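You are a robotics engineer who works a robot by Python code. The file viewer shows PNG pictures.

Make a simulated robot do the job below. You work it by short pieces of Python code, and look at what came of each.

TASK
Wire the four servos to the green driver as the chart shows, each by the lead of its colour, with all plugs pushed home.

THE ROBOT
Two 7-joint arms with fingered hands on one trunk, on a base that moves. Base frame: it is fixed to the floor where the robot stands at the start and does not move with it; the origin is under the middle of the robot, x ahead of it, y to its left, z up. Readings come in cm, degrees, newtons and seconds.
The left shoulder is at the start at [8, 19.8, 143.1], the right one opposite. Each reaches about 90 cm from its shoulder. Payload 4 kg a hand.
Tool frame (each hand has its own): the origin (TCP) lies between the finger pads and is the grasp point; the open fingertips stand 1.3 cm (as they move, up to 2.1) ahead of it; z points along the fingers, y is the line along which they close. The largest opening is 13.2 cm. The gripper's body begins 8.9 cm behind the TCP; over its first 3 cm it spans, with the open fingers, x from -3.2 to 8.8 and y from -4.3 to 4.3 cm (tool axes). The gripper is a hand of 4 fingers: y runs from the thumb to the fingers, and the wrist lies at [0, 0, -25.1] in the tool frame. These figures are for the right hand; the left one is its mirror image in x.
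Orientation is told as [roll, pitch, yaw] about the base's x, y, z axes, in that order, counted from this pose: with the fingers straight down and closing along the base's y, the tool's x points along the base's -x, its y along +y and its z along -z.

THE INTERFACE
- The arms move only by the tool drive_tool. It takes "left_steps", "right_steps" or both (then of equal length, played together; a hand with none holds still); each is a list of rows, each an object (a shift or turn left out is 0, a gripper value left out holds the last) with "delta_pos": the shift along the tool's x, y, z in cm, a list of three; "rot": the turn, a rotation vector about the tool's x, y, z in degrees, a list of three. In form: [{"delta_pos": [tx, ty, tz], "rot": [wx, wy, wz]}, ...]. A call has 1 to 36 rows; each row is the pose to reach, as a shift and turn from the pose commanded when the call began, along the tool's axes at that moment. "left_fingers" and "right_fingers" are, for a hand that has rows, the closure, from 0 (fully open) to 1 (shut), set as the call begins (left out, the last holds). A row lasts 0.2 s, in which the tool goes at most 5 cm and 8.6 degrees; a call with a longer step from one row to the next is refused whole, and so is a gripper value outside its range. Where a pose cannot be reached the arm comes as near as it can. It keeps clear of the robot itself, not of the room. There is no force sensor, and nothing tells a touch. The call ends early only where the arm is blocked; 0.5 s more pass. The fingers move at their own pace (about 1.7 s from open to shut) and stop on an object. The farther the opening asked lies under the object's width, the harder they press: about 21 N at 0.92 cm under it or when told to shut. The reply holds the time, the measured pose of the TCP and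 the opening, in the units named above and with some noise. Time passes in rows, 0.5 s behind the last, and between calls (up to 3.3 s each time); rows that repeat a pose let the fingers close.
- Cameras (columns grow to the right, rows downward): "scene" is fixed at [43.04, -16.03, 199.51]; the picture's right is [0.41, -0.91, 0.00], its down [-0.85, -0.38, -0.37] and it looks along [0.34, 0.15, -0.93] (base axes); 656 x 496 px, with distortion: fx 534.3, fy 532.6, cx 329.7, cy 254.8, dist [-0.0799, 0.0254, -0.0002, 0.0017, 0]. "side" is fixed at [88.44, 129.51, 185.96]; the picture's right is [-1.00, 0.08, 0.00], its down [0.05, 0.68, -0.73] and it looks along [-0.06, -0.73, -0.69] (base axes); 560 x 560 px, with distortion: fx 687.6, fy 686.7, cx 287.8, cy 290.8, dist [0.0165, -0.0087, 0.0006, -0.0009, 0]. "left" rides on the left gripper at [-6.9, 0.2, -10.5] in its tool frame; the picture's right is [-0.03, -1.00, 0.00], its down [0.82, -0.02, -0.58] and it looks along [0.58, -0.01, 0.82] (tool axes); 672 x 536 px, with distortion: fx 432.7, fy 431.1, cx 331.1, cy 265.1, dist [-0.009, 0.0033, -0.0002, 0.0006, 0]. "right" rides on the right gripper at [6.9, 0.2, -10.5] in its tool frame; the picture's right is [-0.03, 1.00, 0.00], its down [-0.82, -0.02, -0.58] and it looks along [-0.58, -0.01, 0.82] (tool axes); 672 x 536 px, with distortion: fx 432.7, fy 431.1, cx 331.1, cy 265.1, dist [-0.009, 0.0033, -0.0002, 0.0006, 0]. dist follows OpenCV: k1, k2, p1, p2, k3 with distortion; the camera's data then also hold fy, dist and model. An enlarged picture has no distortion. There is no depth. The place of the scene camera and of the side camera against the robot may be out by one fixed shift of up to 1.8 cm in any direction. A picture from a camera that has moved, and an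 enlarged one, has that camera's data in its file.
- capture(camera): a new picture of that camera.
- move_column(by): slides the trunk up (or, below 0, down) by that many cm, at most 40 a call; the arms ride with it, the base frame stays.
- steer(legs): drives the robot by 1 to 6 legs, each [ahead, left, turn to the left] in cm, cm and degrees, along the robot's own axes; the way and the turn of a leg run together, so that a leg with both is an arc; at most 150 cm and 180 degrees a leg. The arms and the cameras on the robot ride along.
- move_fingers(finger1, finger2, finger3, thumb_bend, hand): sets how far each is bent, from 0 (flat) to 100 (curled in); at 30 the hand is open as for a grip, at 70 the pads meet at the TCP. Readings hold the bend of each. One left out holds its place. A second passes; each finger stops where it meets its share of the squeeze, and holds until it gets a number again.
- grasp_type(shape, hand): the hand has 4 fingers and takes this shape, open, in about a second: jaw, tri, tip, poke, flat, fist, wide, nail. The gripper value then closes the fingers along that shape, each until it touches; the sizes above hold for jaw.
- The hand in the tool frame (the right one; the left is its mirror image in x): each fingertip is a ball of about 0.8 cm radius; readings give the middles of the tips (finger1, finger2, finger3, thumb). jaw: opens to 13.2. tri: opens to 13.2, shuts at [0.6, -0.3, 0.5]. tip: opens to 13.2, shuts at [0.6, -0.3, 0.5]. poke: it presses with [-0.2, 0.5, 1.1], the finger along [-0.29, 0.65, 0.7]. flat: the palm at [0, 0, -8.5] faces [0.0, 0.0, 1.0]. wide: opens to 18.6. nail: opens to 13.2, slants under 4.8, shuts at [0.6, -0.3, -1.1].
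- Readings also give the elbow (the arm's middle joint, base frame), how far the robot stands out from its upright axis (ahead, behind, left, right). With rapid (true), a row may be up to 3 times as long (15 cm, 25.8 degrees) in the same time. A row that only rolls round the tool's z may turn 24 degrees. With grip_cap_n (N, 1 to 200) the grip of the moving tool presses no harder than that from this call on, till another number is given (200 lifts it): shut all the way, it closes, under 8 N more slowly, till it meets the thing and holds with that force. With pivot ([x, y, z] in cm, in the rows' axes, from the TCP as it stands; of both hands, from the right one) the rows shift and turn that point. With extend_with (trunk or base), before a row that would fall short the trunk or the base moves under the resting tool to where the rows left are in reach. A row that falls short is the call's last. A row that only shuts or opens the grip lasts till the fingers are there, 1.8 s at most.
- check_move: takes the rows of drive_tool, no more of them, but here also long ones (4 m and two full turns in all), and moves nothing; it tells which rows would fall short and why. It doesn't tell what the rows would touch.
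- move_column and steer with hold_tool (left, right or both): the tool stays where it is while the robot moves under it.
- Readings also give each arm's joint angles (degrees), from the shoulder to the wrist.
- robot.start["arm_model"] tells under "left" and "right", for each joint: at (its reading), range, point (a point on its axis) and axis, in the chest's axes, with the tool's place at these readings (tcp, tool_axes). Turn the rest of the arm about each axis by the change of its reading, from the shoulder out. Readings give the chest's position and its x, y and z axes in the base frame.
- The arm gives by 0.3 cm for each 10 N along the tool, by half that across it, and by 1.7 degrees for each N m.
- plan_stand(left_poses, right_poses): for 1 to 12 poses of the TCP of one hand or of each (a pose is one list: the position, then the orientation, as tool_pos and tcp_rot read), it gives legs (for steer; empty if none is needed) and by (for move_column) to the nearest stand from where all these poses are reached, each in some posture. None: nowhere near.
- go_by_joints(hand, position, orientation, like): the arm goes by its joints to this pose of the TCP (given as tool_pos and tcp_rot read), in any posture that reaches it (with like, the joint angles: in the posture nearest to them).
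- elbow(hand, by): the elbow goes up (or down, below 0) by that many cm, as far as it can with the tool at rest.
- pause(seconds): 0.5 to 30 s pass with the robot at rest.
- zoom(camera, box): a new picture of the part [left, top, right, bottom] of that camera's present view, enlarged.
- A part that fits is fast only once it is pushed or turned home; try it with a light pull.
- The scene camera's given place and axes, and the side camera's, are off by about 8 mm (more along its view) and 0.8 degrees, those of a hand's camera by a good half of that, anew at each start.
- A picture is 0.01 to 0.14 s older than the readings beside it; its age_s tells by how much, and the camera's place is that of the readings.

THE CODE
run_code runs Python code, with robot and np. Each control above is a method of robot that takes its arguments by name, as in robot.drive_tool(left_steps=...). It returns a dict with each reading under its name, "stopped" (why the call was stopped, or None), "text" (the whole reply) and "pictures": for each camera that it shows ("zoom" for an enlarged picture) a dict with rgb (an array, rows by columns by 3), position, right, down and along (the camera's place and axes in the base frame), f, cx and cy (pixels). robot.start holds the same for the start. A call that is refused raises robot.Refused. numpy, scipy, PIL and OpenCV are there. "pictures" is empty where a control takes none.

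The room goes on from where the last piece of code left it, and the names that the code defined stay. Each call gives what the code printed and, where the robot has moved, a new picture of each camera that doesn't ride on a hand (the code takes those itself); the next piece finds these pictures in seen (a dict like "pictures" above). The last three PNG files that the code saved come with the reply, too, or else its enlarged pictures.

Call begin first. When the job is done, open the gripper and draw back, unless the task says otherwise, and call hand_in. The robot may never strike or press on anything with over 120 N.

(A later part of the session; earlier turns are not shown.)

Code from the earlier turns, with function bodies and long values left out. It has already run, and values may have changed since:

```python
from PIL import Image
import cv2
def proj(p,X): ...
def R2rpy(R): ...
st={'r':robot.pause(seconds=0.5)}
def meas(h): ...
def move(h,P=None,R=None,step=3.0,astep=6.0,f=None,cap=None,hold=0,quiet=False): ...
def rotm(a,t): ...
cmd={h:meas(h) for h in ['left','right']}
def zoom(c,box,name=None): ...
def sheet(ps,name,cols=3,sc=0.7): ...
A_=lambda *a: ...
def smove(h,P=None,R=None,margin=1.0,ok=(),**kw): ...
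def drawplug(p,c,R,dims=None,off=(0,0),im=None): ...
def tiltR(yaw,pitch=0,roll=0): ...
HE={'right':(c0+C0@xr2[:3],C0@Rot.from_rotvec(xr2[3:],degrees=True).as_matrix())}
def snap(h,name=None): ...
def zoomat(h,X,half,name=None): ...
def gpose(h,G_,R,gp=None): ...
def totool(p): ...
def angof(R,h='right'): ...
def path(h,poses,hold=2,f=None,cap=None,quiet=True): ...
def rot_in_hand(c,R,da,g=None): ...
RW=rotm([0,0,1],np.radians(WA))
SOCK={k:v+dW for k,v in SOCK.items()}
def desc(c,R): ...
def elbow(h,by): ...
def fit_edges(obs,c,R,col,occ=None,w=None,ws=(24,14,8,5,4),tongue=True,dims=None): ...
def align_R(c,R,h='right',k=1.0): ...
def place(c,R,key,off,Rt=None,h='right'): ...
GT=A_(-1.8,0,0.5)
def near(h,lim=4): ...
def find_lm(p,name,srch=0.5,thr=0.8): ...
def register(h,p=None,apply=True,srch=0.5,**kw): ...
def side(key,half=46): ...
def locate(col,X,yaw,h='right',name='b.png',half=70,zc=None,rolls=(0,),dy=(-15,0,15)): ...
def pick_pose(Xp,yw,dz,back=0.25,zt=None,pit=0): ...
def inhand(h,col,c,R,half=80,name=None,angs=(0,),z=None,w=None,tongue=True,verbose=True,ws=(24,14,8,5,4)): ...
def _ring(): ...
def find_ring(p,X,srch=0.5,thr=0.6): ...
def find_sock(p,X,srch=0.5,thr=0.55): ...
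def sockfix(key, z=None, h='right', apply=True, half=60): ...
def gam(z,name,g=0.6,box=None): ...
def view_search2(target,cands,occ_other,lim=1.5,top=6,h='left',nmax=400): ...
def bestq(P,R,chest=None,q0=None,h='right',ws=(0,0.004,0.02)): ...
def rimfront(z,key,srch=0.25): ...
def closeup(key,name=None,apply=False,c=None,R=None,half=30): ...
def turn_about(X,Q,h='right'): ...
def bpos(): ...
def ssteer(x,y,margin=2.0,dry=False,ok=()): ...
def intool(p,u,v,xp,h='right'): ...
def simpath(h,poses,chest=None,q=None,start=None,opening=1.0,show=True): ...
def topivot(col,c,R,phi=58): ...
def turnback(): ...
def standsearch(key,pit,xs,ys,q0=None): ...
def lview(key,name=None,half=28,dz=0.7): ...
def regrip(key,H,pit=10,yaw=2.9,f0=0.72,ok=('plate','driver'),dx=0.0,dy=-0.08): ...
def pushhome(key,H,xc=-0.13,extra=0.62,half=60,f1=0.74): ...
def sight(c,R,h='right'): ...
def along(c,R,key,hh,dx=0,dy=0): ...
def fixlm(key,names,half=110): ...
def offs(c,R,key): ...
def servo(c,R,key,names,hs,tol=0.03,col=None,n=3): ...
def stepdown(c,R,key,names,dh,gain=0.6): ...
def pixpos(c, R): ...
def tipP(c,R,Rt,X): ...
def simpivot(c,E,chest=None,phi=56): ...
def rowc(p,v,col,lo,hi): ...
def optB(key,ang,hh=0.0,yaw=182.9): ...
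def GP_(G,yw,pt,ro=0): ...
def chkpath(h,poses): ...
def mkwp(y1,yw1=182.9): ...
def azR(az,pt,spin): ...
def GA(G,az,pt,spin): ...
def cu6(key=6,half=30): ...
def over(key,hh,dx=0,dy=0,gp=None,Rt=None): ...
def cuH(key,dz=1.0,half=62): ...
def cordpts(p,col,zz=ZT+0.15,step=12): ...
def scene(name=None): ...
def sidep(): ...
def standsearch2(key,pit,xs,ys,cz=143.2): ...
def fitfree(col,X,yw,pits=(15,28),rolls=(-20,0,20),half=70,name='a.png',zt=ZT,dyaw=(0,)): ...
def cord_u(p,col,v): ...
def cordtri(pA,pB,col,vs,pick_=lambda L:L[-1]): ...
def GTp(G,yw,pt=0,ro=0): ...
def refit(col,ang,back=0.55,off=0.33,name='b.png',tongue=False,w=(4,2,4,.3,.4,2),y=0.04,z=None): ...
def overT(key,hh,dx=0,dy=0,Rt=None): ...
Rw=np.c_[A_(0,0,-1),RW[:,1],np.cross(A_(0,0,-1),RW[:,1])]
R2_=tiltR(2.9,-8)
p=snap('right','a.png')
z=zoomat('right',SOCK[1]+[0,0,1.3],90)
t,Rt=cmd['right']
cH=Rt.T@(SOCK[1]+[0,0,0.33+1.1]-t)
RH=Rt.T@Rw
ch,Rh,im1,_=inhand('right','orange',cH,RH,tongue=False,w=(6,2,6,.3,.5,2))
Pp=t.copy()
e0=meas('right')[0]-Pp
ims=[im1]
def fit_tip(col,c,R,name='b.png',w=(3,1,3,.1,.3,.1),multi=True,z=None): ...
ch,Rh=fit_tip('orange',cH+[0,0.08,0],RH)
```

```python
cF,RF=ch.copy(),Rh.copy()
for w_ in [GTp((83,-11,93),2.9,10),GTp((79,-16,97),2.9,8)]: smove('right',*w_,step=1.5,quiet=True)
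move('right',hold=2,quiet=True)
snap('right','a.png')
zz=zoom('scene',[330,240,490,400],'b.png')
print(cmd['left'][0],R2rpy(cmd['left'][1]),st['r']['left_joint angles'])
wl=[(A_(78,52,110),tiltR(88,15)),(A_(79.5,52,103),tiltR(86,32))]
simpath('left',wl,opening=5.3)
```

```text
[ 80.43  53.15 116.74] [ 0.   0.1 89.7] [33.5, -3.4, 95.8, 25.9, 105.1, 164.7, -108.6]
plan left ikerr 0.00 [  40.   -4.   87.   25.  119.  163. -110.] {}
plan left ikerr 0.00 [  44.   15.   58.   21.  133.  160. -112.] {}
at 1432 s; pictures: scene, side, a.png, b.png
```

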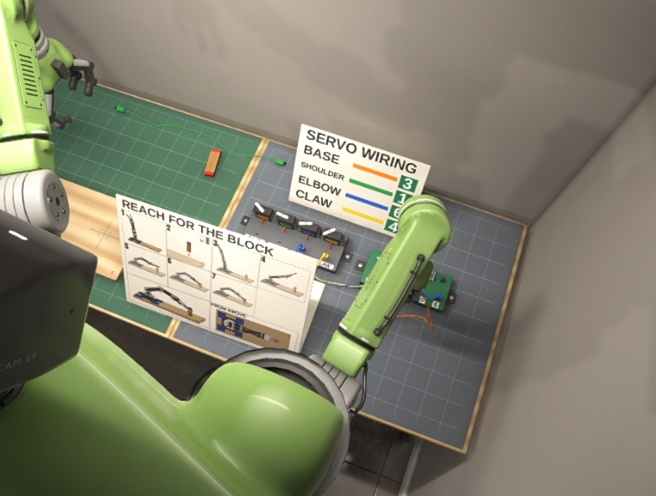

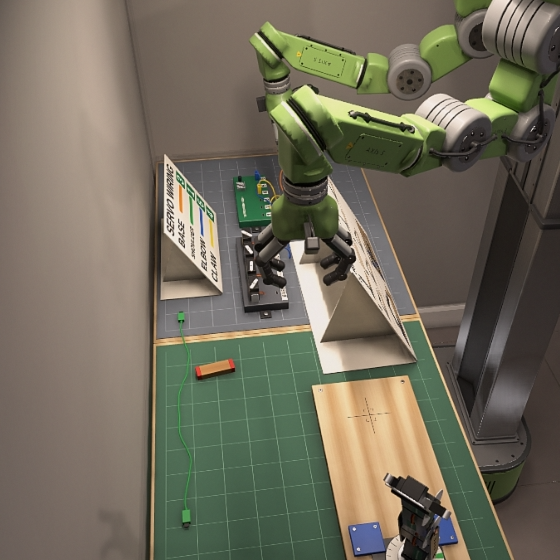

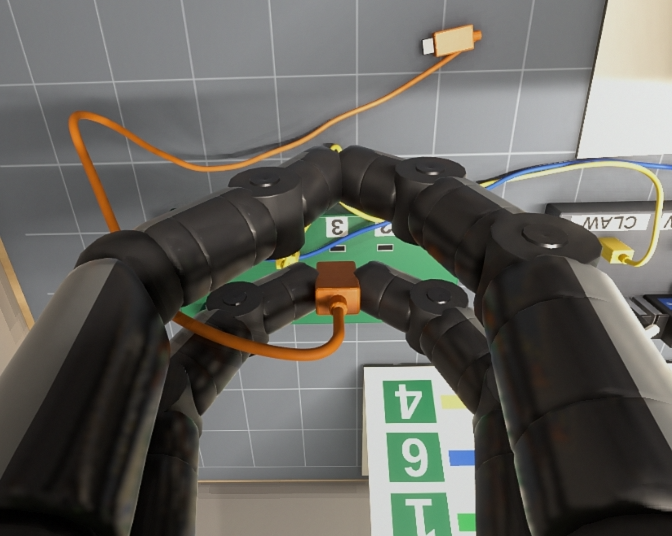

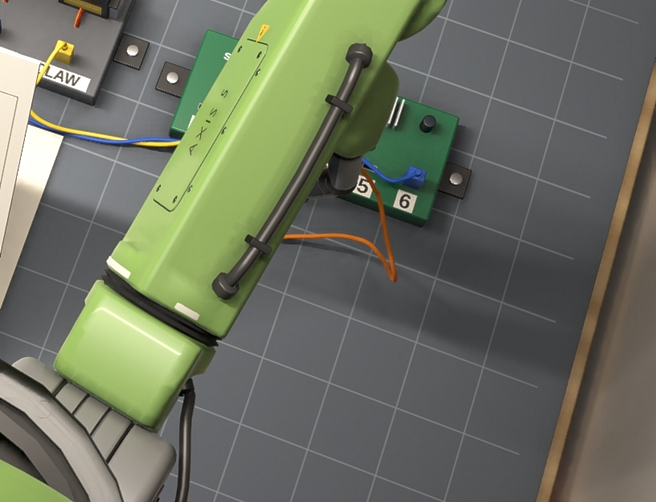

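```python
for w_ in wl: smove('left',*w_,step=2,astep=4,quiet=True)
B_=SOCK['BASE']
wp=[GTp((83,-8,100),2.9,10),GTp((83.5,3,101),2.9,12),GTp((83.2,12,100),2.9,12),GTp(B_+[0.3,0,14],2.9,12),GTp(B_+[0.2,0,6],2.9,12),GTp(B_+[0,0,1.2],2.9,12)]
simpath('right',wp)
_=chkpath('right',wp)
p=snap('left','a.png')
```

```text
plan right ikerr 0.00 [ -4. -10.  64.  54. 108. 162.  19.] {}
plan right ikerr 0.00 [-17.  -2.  62.  46. 110. 163.  32.] {}
plan right ikerr 0.00 [-28.  11.  45.  50. 115. 160.  46.] {}
plan right ikerr 0.00 [-35.  26.  24.  51. 130. 143.  67.] {'card': (3.4, 'cam', np.float64(1.0))}
plan right ikerr 0.00 [-35.  32.  10.  46. 145. 121.  81.] {'card': (2.5, 'cam', np.float64(0.5)), 'servos': (3.1, 'finger', np.float64(1.0))}
plan right ikerr 0.00 [-35.  38.   1.  38. 153. 106.  88.] {'card': (1.3, 'fore', np.float64(1.0)), 'servos': (1.9, 'finger', np.float64(1.0)), 'plate': (0.4, 'finger', np.float64(1.0)), 'table': (2.6, 'finger', np.float64(1.0))}
every row is in reach
right fingertips at the last pose, as now bent (base frame): [[79.0, 19.8, 84.3], [82.5, 20.6, 83.7], [82.7, 18.4, 83.7], [79.0, 18.9, 84.5]]
at 1437 s; pictures: scene, side, a.png
```

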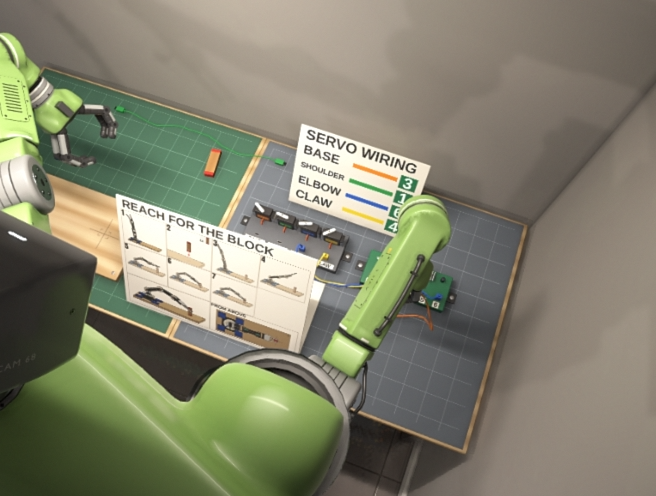

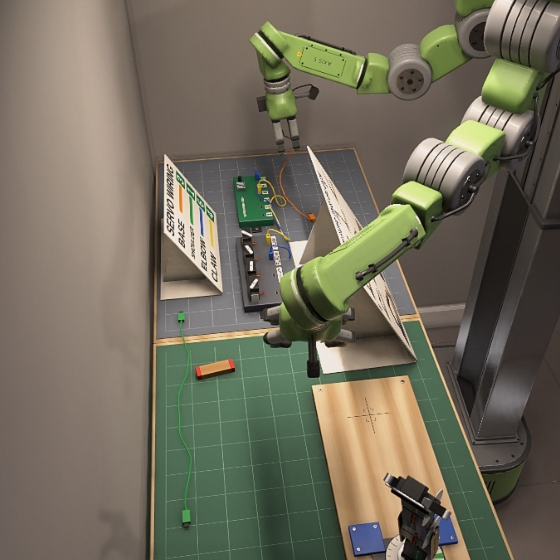

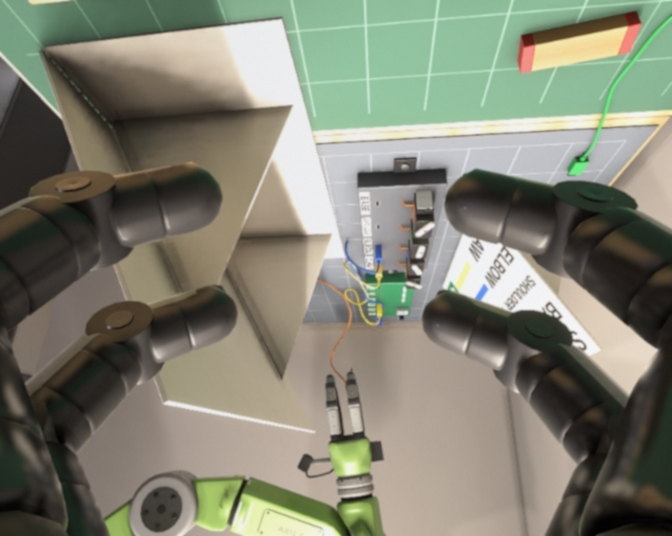

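```python
for w_ in wp[:5]: smove('right',*w_,step=1.5,astep=3,quiet=True);print(near('right',4))
elbow('right',3);print(near('right',5))
move('right',hold=2)
p=snap('right','a.png');print(register('right',p,srch=0.6))
ch,Rh=fit_tip('orange',cF,RF,multi=False)
snap('left','c.png');
```

```text
{}
{}
{}
{'card': (3.3, 'cam')}
{'card': (3.9, 'cam'), 'servos': (3.3, 'finger')}
elbow [61.86, 2.43, 122.38] [-35.0, 24.0, 34.9, 22.1, 150.3, 111.0, 85.6] [-0.04  0.09  0.13] chest axes: [[1.0, -0.0014, -0.0023], [0.0014, 1.0, -0.0019], [0.0023, 0.0019, 1.0]]
{'card': (3.9, 'cam'), 'servos': (3.3, 'finger')}
right [81.19 19.35 89.4 ] [-0.1, 12.0, 2.6] err [0.   0.1  0.15] 0.3 open 0.0 q [-35.0, 24.0, 34.8, 22.3, 150.2, 111.1, 85.6]
reg ['BASE'] shift [ 0.17 -0.05  0.04  0.    0.    0.  ] res 0.1
[ 0.17 -0.05  0.04  0.    0.    0.  ]
score 0.83 centre [-1.77  0.13  0.34] ang 74.3 side -1.4 twist -0.2 tip [-2.24  0.08  2.03]
at 1452 s; pictures: scene, side, a.png, b.png, c.png
```

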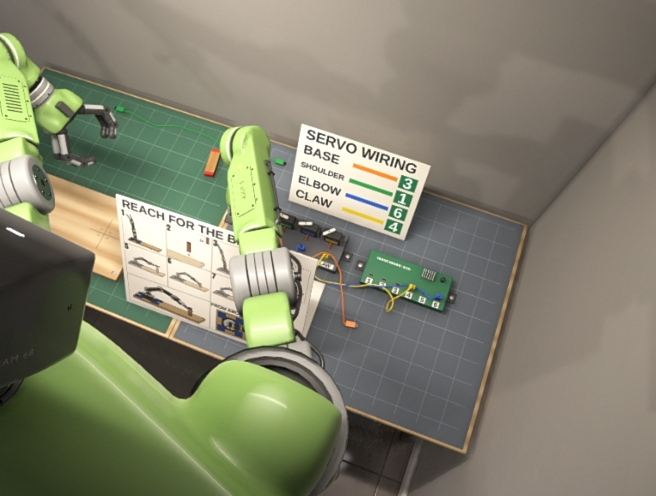

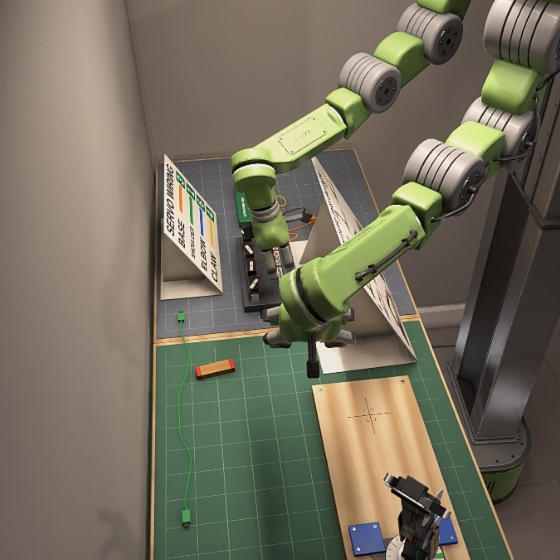

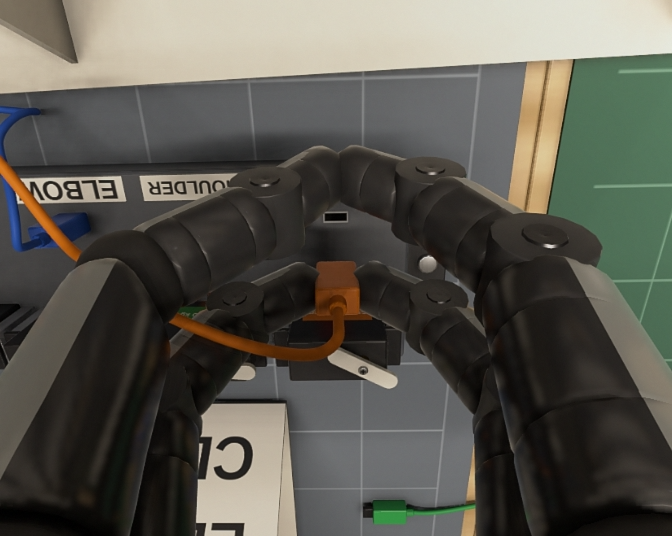

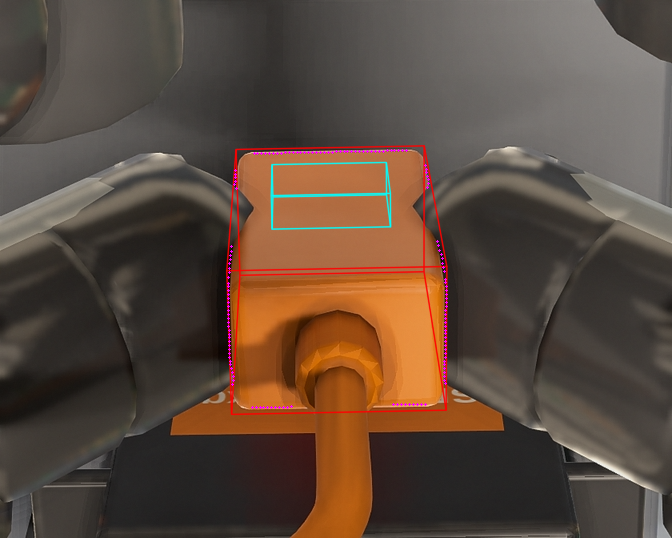

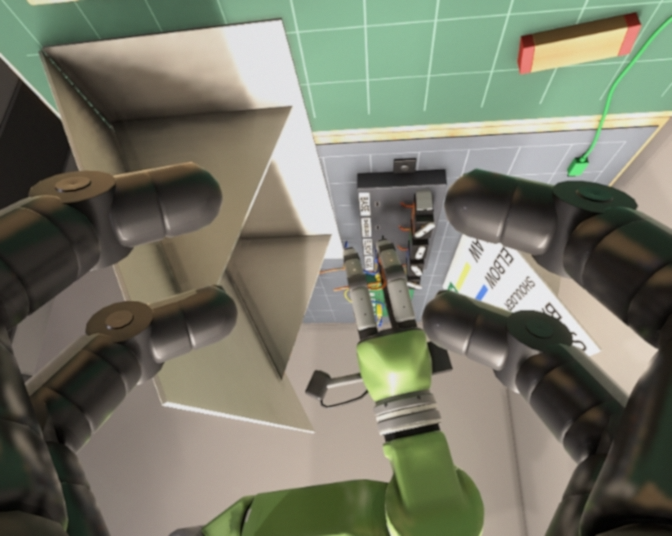

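```python
def debias(c,R,ang=None,d=0.17):
    cam=HE['right'][0];sg=np.sign((cam-c)@R[:,2])
    e=c+R[:,0]*1.1+R[:,2]*0.47*sg;u=(e-cam)/np.linalg.norm(e-cam);c=c+u*d;e=e+u*d
    if ang is not None: c,R=rot_in_hand(c,R,ang-angof(R),g=e)
    desc(c,R);return c,R
ch,Rh=debias(cF,RF,77.0)
Rt=align_R(ch,Rh);print(R2rpy(Rt))
smove('right',*place(ch,Rh,'BASE',(0.0,0,2.5),Rt),step=0.8,astep=2,hold=2,ok=('plate',))
z=sockfix('BASE')
smove('right',*place(ch,Rh,'BASE',(0.0,0,1.0),Rt),step=0.5,hold=3,ok=('plate',),margin=0.8)
im1=closeup('BASE',half=40)
zl,im2=lview('BASE',half=22)
sheet([im1,im2],'a.png',2,1);print(near('right',4))
```

```text
centre [-1.89  0.13  0.5 ] ang 77.0 side -2.0 twist -0.1 tip [-2.28  0.07  2.2 ]
[ 2.07 12.99  3.5 ]
right [80.69 19.25 87.6 ] [2.0, 13.0, 3.2] err [-0.23  0.17  0.06] 0.29 open 0.0 q [-34.1, 25.0, 31.0, 22.6, 154.1, 107.8, 85.7]
rim off -0.003 -0.104 score 0.88
right [80.74 19.07 86.09] [2.0, 13.0, 3.2] err [-0.18 -0.01  0.05] 0.29 open 0.0 q [-34.0, 27.3, 26.9, 22.0, 155.7, 104.3, 86.9]
   near {'servos': (2.6, 'finger'), 'plate': (2.1, 'finger')}
rim off 0.03 0.03 score 0.88
px/cm x [133.6  -5.2] y [ -0.9 -69.2] z [  3.2 116.1]
{'card': (3.2, 'fore'), 'servos': (2.6, 'finger'), 'plate': (2.1, 'finger')}
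at 1460 s; pictures: scene, side, a.png
```

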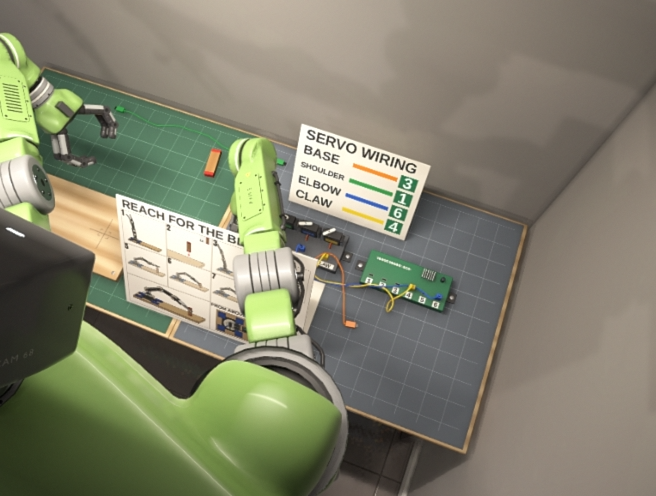

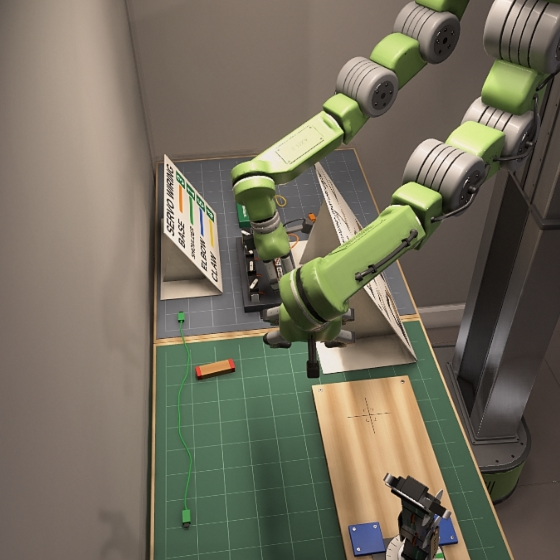

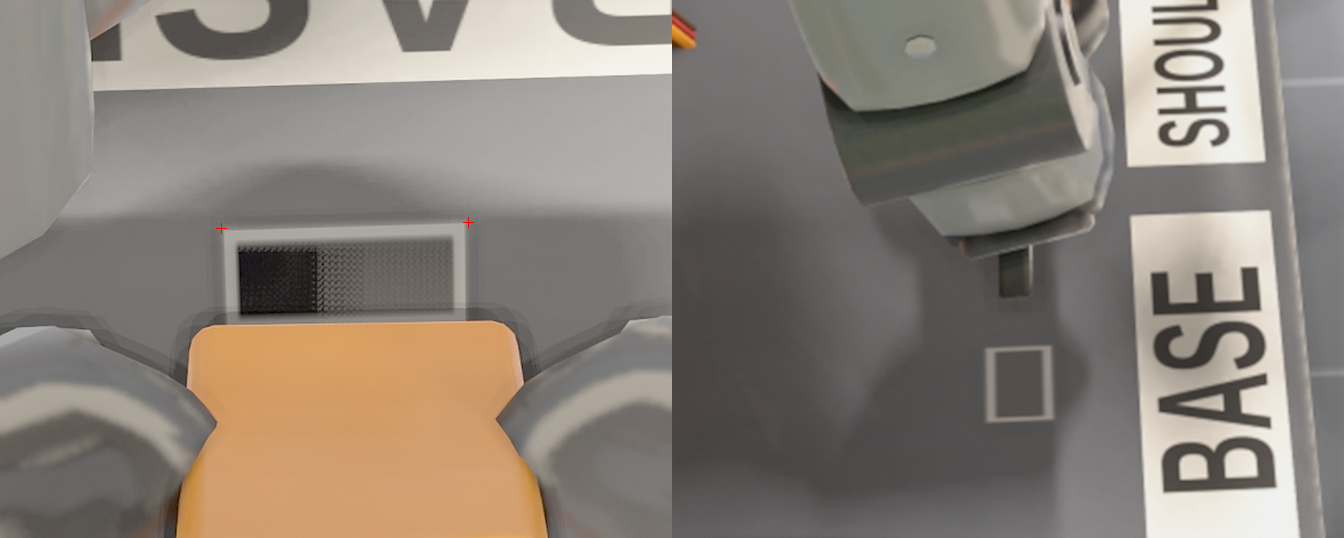

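```python
def bodymark(im,z,c,R):
    t,Rt=cmd['right'];sg=np.sign((HE['right'][0]-c)@R[:,2])
    for sy in(-1,1): cv2.drawMarker(im,tuple(proj(z,t+Rt@(c+R@A_(1.08,0.65*sy,0.45*sg))).round().astype(int).tolist()),(0,255,255),cv2.MARKER_CROSS,10)
def both(key,c,R,apply=True,half=32):
    z=zoomat('right',SOCK[key],half);im=(255*(z['rgb']/255.)**0.55).astype(np.uint8).copy();bodymark(im,z,c,R)
    try:
        da,db,sc=rimfront(z,key);print('rim off %.3f %.3f score %.2f'%(da,db,sc))
        for s_ in ((-.25,-.55),(-.25,.55)): cv2.drawMarker(im,tuple(proj(z,SOCK[key]+RW@A_(s_[0]+da,s_[1]+db,0)).round().astype(int).tolist()),(255,0,0),cv2.MARKER_CROSS,10)
        if apply and sc>0.5: cmd['right']=(cmd['right'][0]-RW@A_(da,db,0),cmd['right'][1])
    except Exception as e: print('rim?',e)
    zl=zoomat('left',SOCK[key]+[0,0,0.4],16);return [im,(255*(zl['rgb']/255.)**0.7).astype(np.uint8)[::-1,::-1]]
closeup('BASE',apply=True);ims=[]
for hh in (0.55,0.25):
    move('right',*place(ch,Rh,'BASE',(0,0,hh)),step=0.15,hold=2,quiet=True);ims+=both('BASE',ch,Rh)
sheet(ims,'a.png',2,1);print(near('right',4))
```

```text
rim off 0.04 0.04 score 0.88
rim off -0.030 0.040 score 0.89
rim off -0.020 -0.070 score 0.88
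{'card': (2.9, 'fore'), 'servos': (2.4, 'finger'), 'plate': (1.4, 'finger'), 'table': (3.6, 'finger')}
at 1468 s; pictures: scene, side, a.png
```

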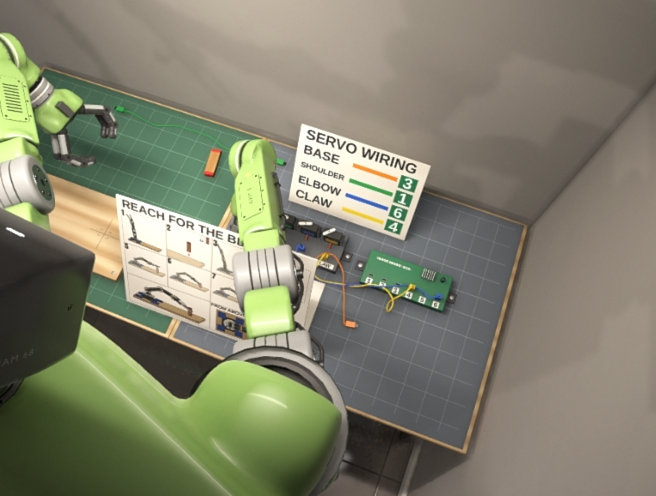

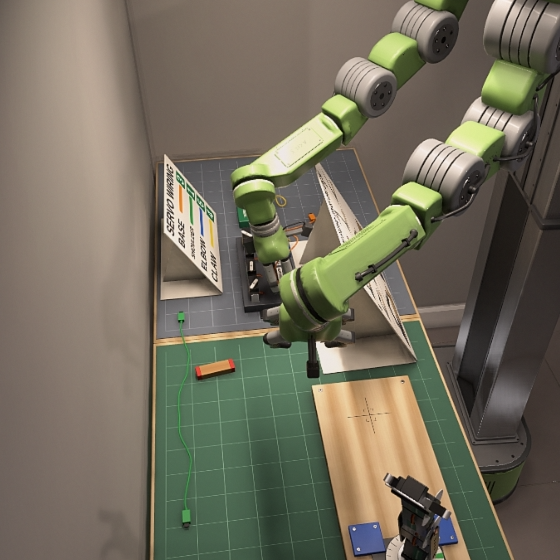

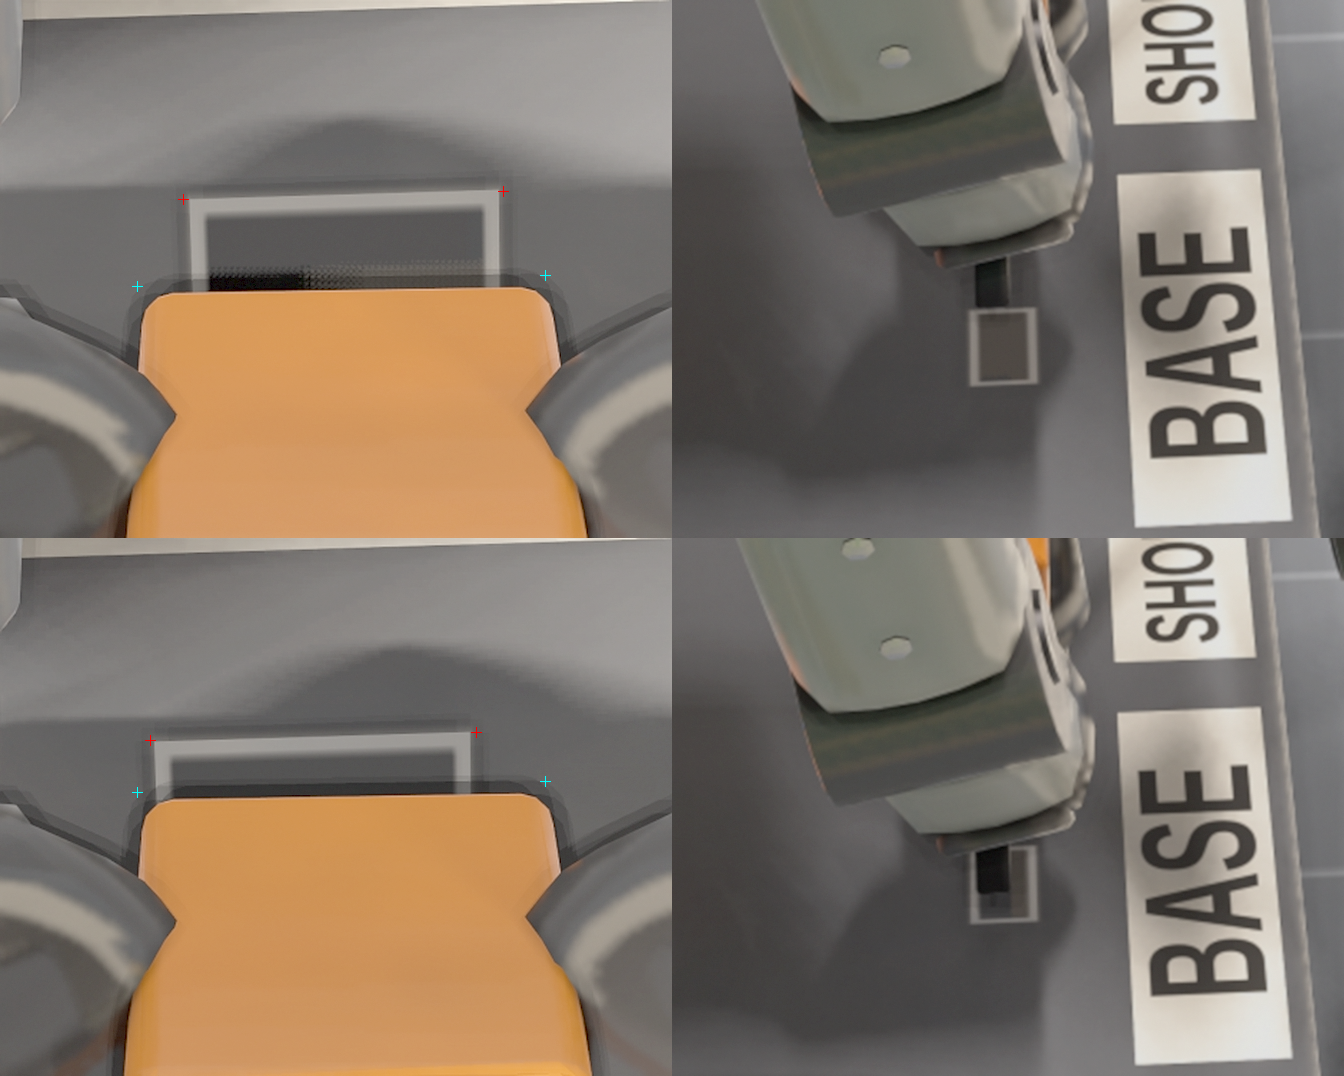

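```python
ims=[]
move('right',*place(ch,Rh,'BASE',(-0.06,0.0,0.2)),step=0.1,hold=2,quiet=True);ims+=both('BASE',ch,Rh,apply=False)
P0=cmd['right'][0].copy()
move('right',P0+RW@A_(0,0,-0.1),step=0.1,hold=2,quiet=True);ims+=both('BASE',ch,Rh,apply=False)
sheet(ims,'a.png',2,1)
```

```text
rim off 0.030 0.100 score 0.86
rim off 0.070 0.050 score 0.83
at 1473 s; pictures: scene, side, a.png
```

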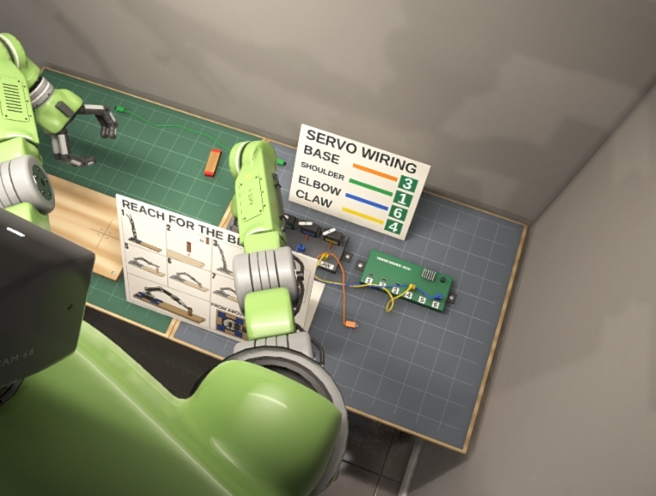

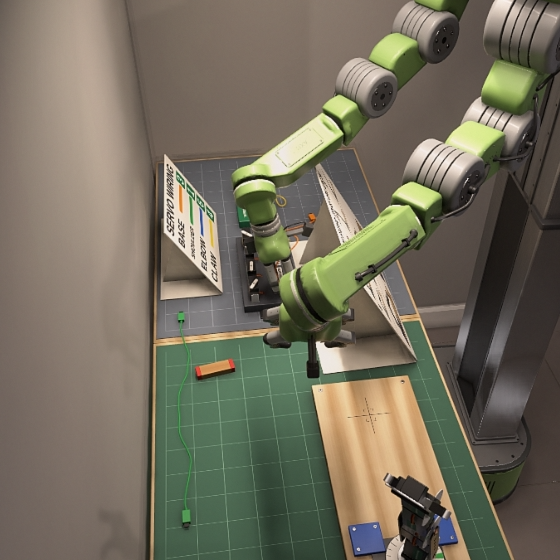

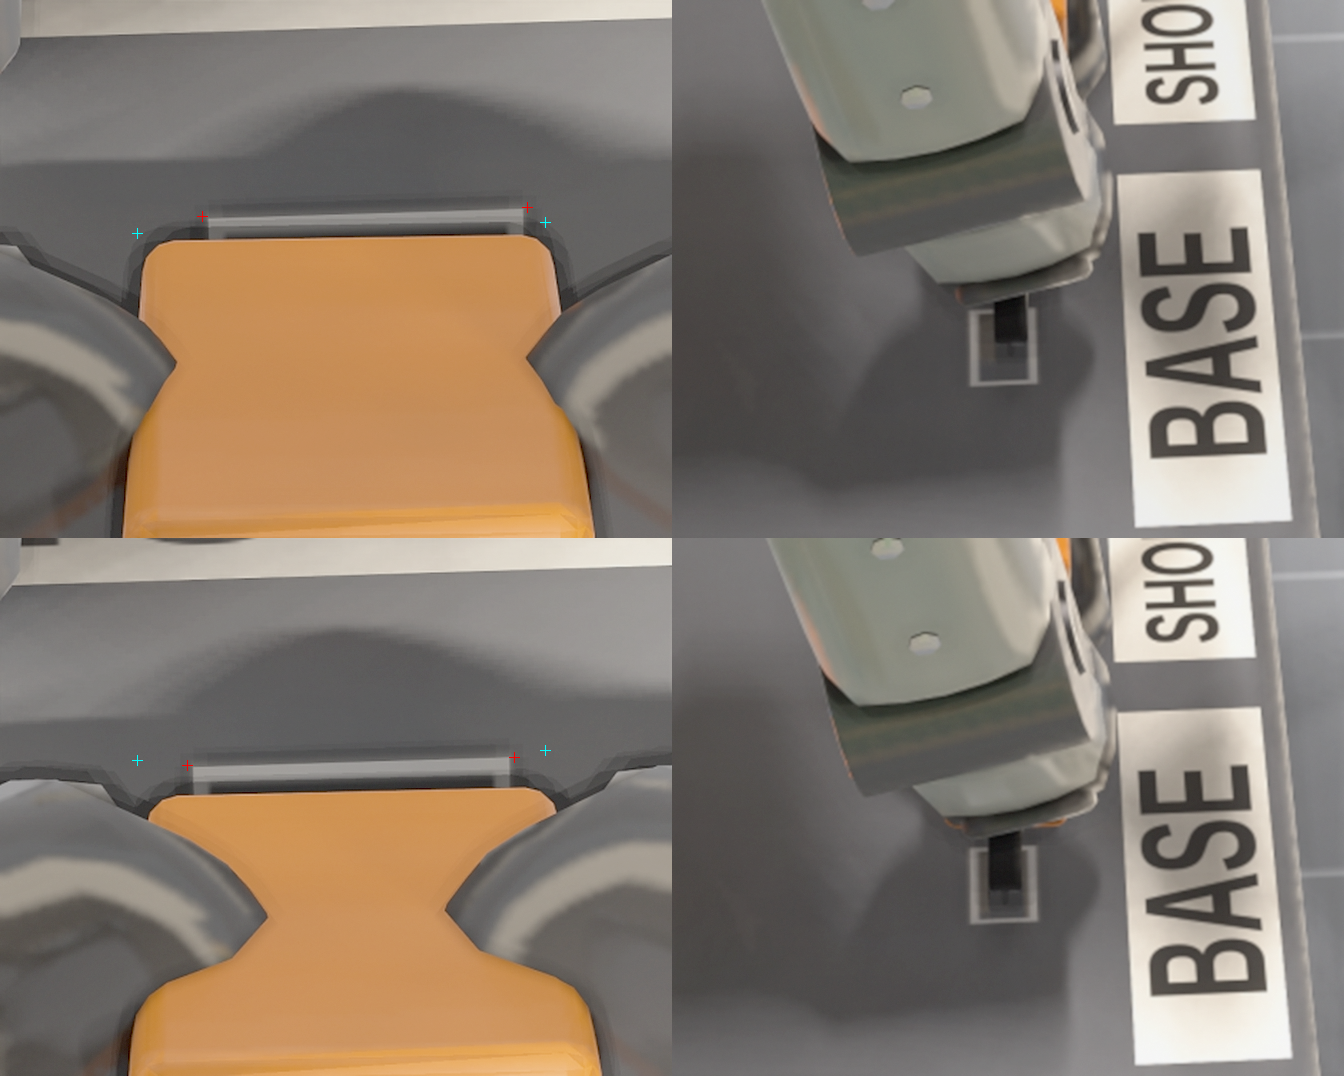

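```python
print(st['r']['right_fingertips'],st['r']['right_bend'])
t,Rt=cmd['right'];z=zoomat('right',t+Rt@ch,70);gam(z,'b.png',0.7)
ims=both('BASE',ch,Rh,apply=False);sheet(ims,'a.png',2,1)
```

```text
[[1.81, 0.59, 0.65], [-1.78, 0.98, 0.47], [-1.8, -0.85, 0.34], [1.87, -0.31, 0.49]] [70.0, 69.0, 70.0, 70.0]
rim off 0.070 0.050 score 0.83
at 1473 s; pictures: b.png, a.png
```

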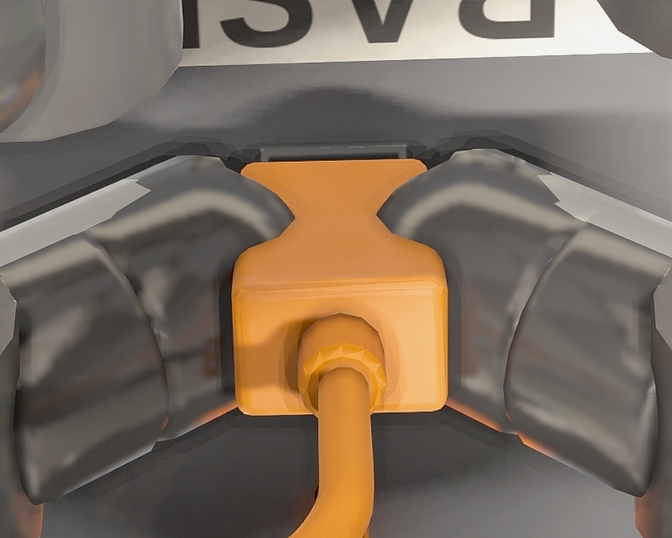

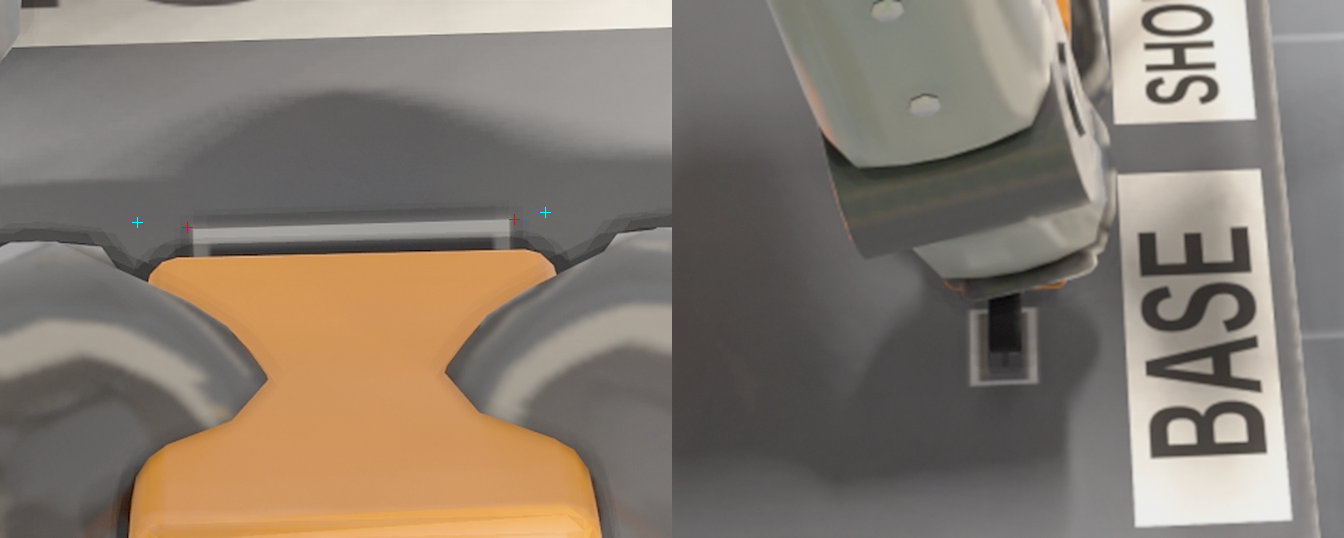

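```python
ims=[];e0=meas('right')[0]-cmd['right'][0]
for o in [(0.0,0.0,-0.4),(-0.03,-0.02,-0.7)]:
    move('right',P0+RW@A_(*o),step=0.1,hold=2,quiet=True);print('lag',(meas('right')[0]-e0-cmd['right'][0]).round(2));ims+=both('BASE',ch,Rh,apply=False,half=50)
sheet(ims,'a.png',2,1);print(st['r']['right_fingertips'],near('right',3))
```

```text
lag [0.02 0.17 0.07]
rim off 0.020 0.130 score 0.29
lag [0.2  0.11 0.35]
rim off -0.120 0.110 score 0.30
[[1.81, 0.59, 0.65], [-1.78, 0.98, 0.47], [-1.8, -0.85, 0.34], [1.87, -0.31, 0.49]] {'card': (2.5, 'fore'), 'servos': (2.4, 'finger'), 'plate': (0.9, 'finger')}
at 1476 s; pictures: scene, side, a.png
```

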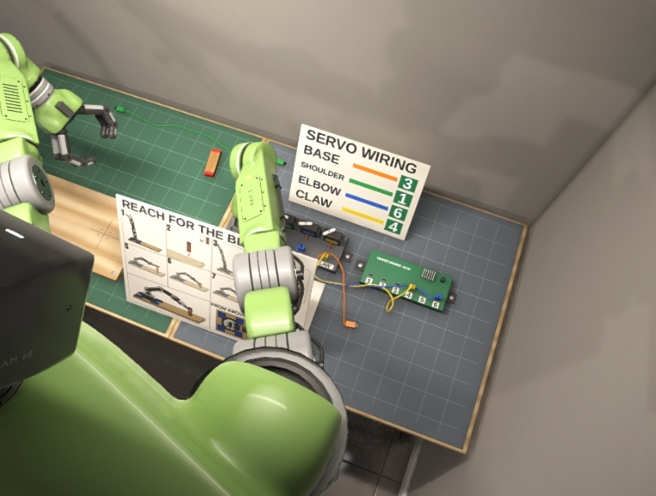

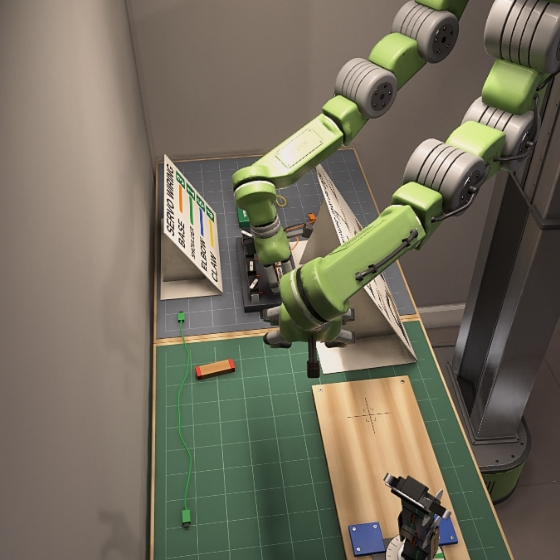

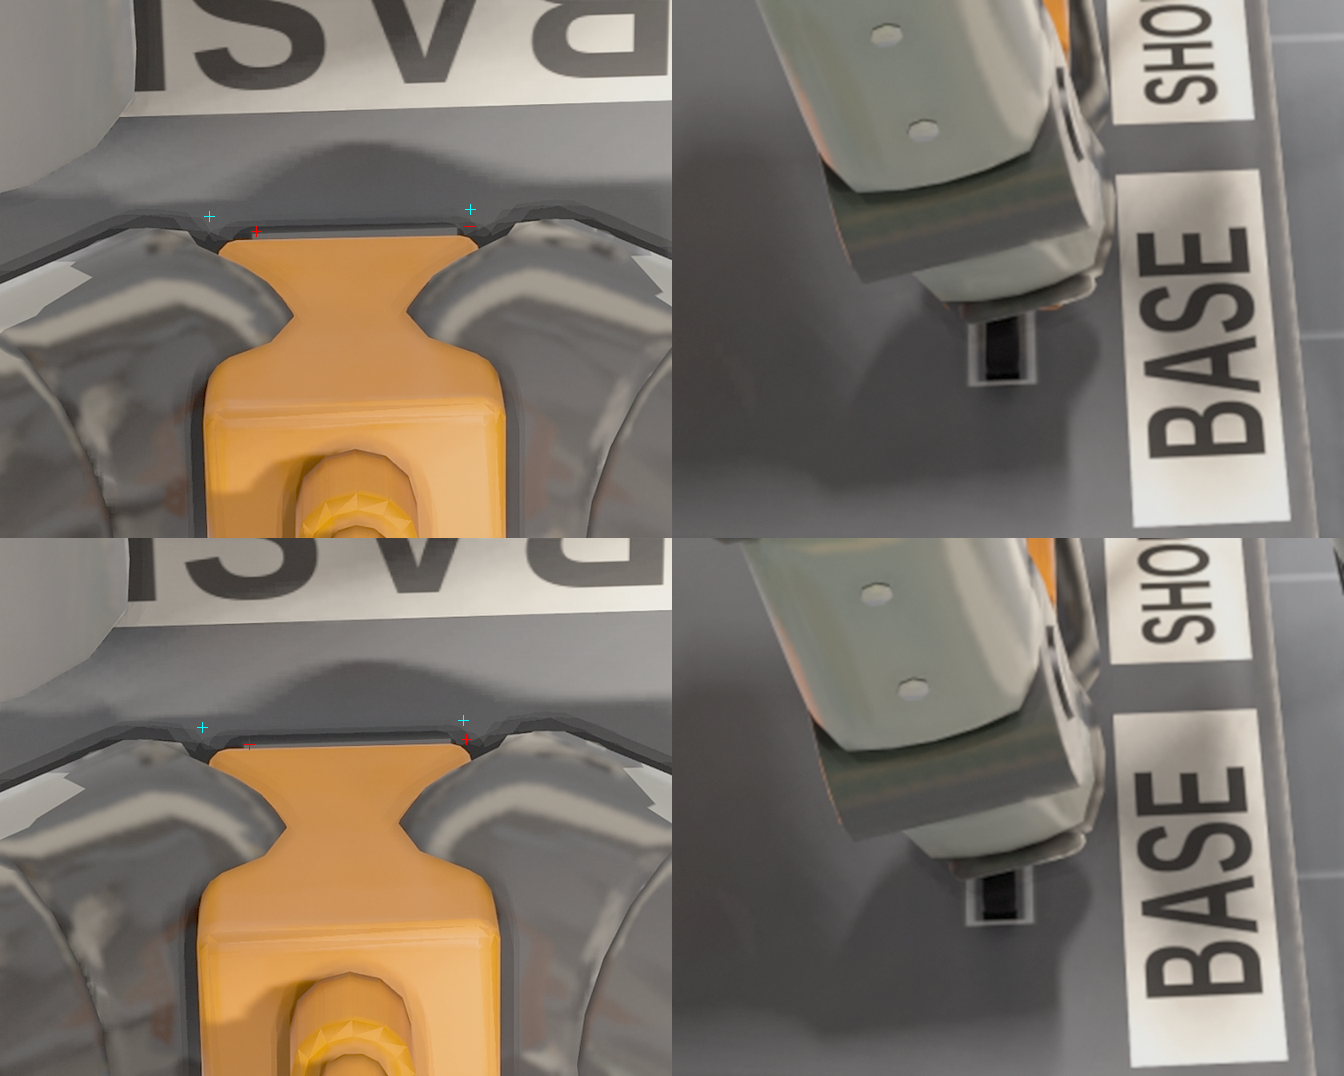

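```python
ims=[]
for o in [(-0.14,-0.05,-0.95),(-0.2,-0.07,-1.25)]:
    move('right',P0+RW@A_(*o),step=0.1,hold=2,quiet=True);print('lag',(meas('right')[0]-e0-cmd['right'][0]).round(2));ims+=both('BASE',ch,Rh,apply=False,half=50)
sheet(ims,'a.png',2,1);print(st['r']['right_fingertips'],near('right',3))
```

```text
lag [0.25 0.14 0.39]
rim off 0.080 -0.010 score 0.18
lag [0.32 0.18 0.34]
rim off -0.100 -0.040 score 0.18
[[1.81, 0.59, 0.65], [-1.78, 0.98, 0.47], [-1.8, -0.85, 0.34], [1.87, -0.31, 0.49]] {'card': (2.1, 'fore'), 'servos': (2.3, 'finger'), 'plate': (0.3, 'finger'), 'table': (2.5, 'finger')}
at 1478 s; pictures: scene, side, a.png
```

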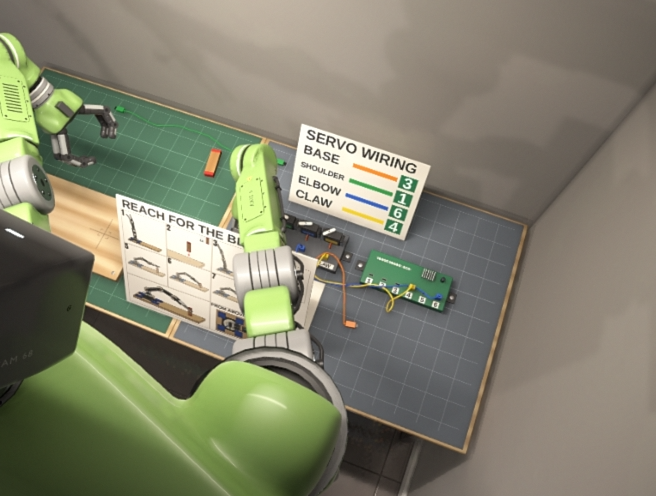

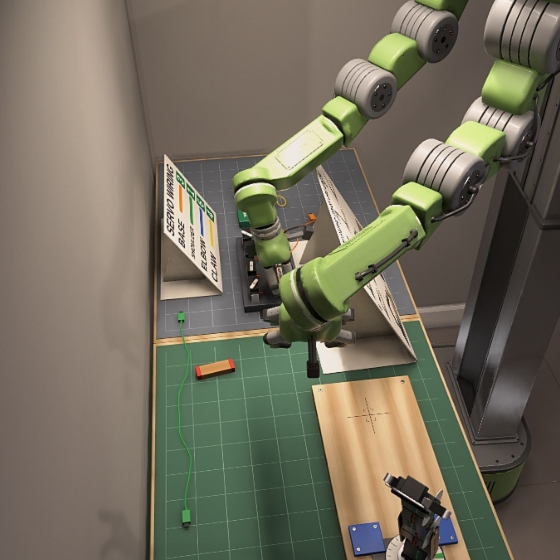

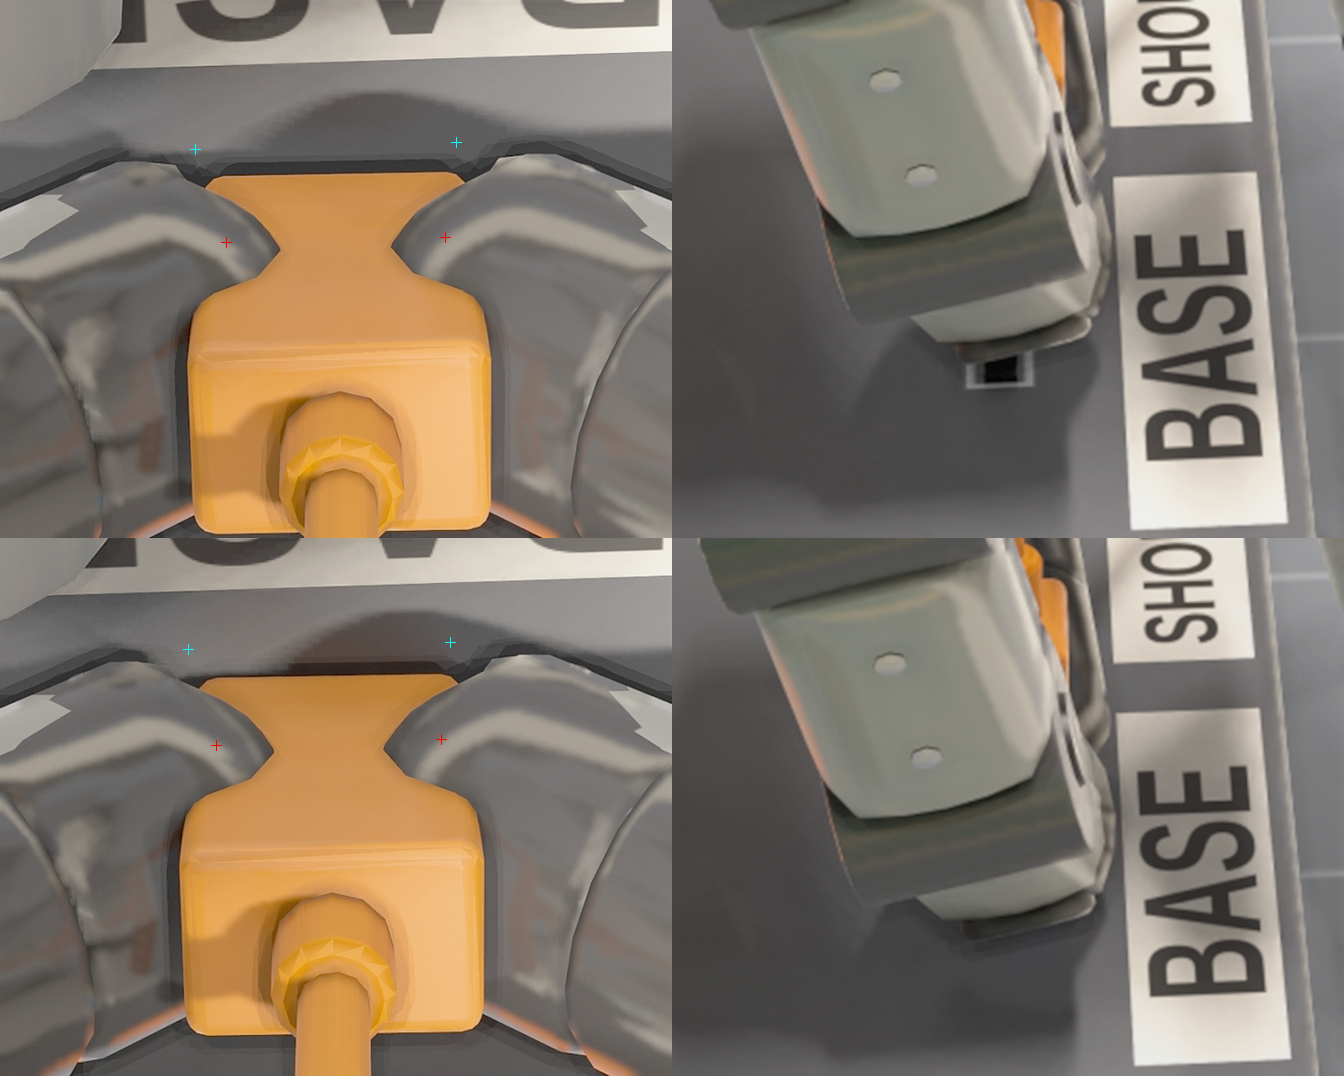

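```python
move('right',P0+RW@A_(-0.25,-0.09,-1.45),step=0.1,hold=2,quiet=True);print('lag',(meas('right')[0]-e0-cmd['right'][0]).round(2),near('right',3))
ims=both('BASE',ch,Rh,apply=False,half=50)
move('right',P0+RW@A_(-0.03,0,-0.88),step=0.2,hold=1,quiet=True)
move('right',f=0.8,hold=5,quiet=True)
move('right',P0+RW@A_(0.2,0,2.5),step=0.6,hold=2,quiet=True)
ims+=both('BASE',ch,Rh,apply=False,half=70)
sheet(ims,'a.png',2,1);snap('right','b.png');
```

```text
lag [0.36 0.2  0.49] {'card': (2.1, 'fore'), 'servos': (2.3, 'finger'), 'plate': (0.3, 'finger'), 'table': (2.4, 'finger')}
rim off 0.160 0.030 score 0.21
rim off 0.010 0.190 score 0.26
at 1484 s; pictures: scene, side, a.png, b.png
```

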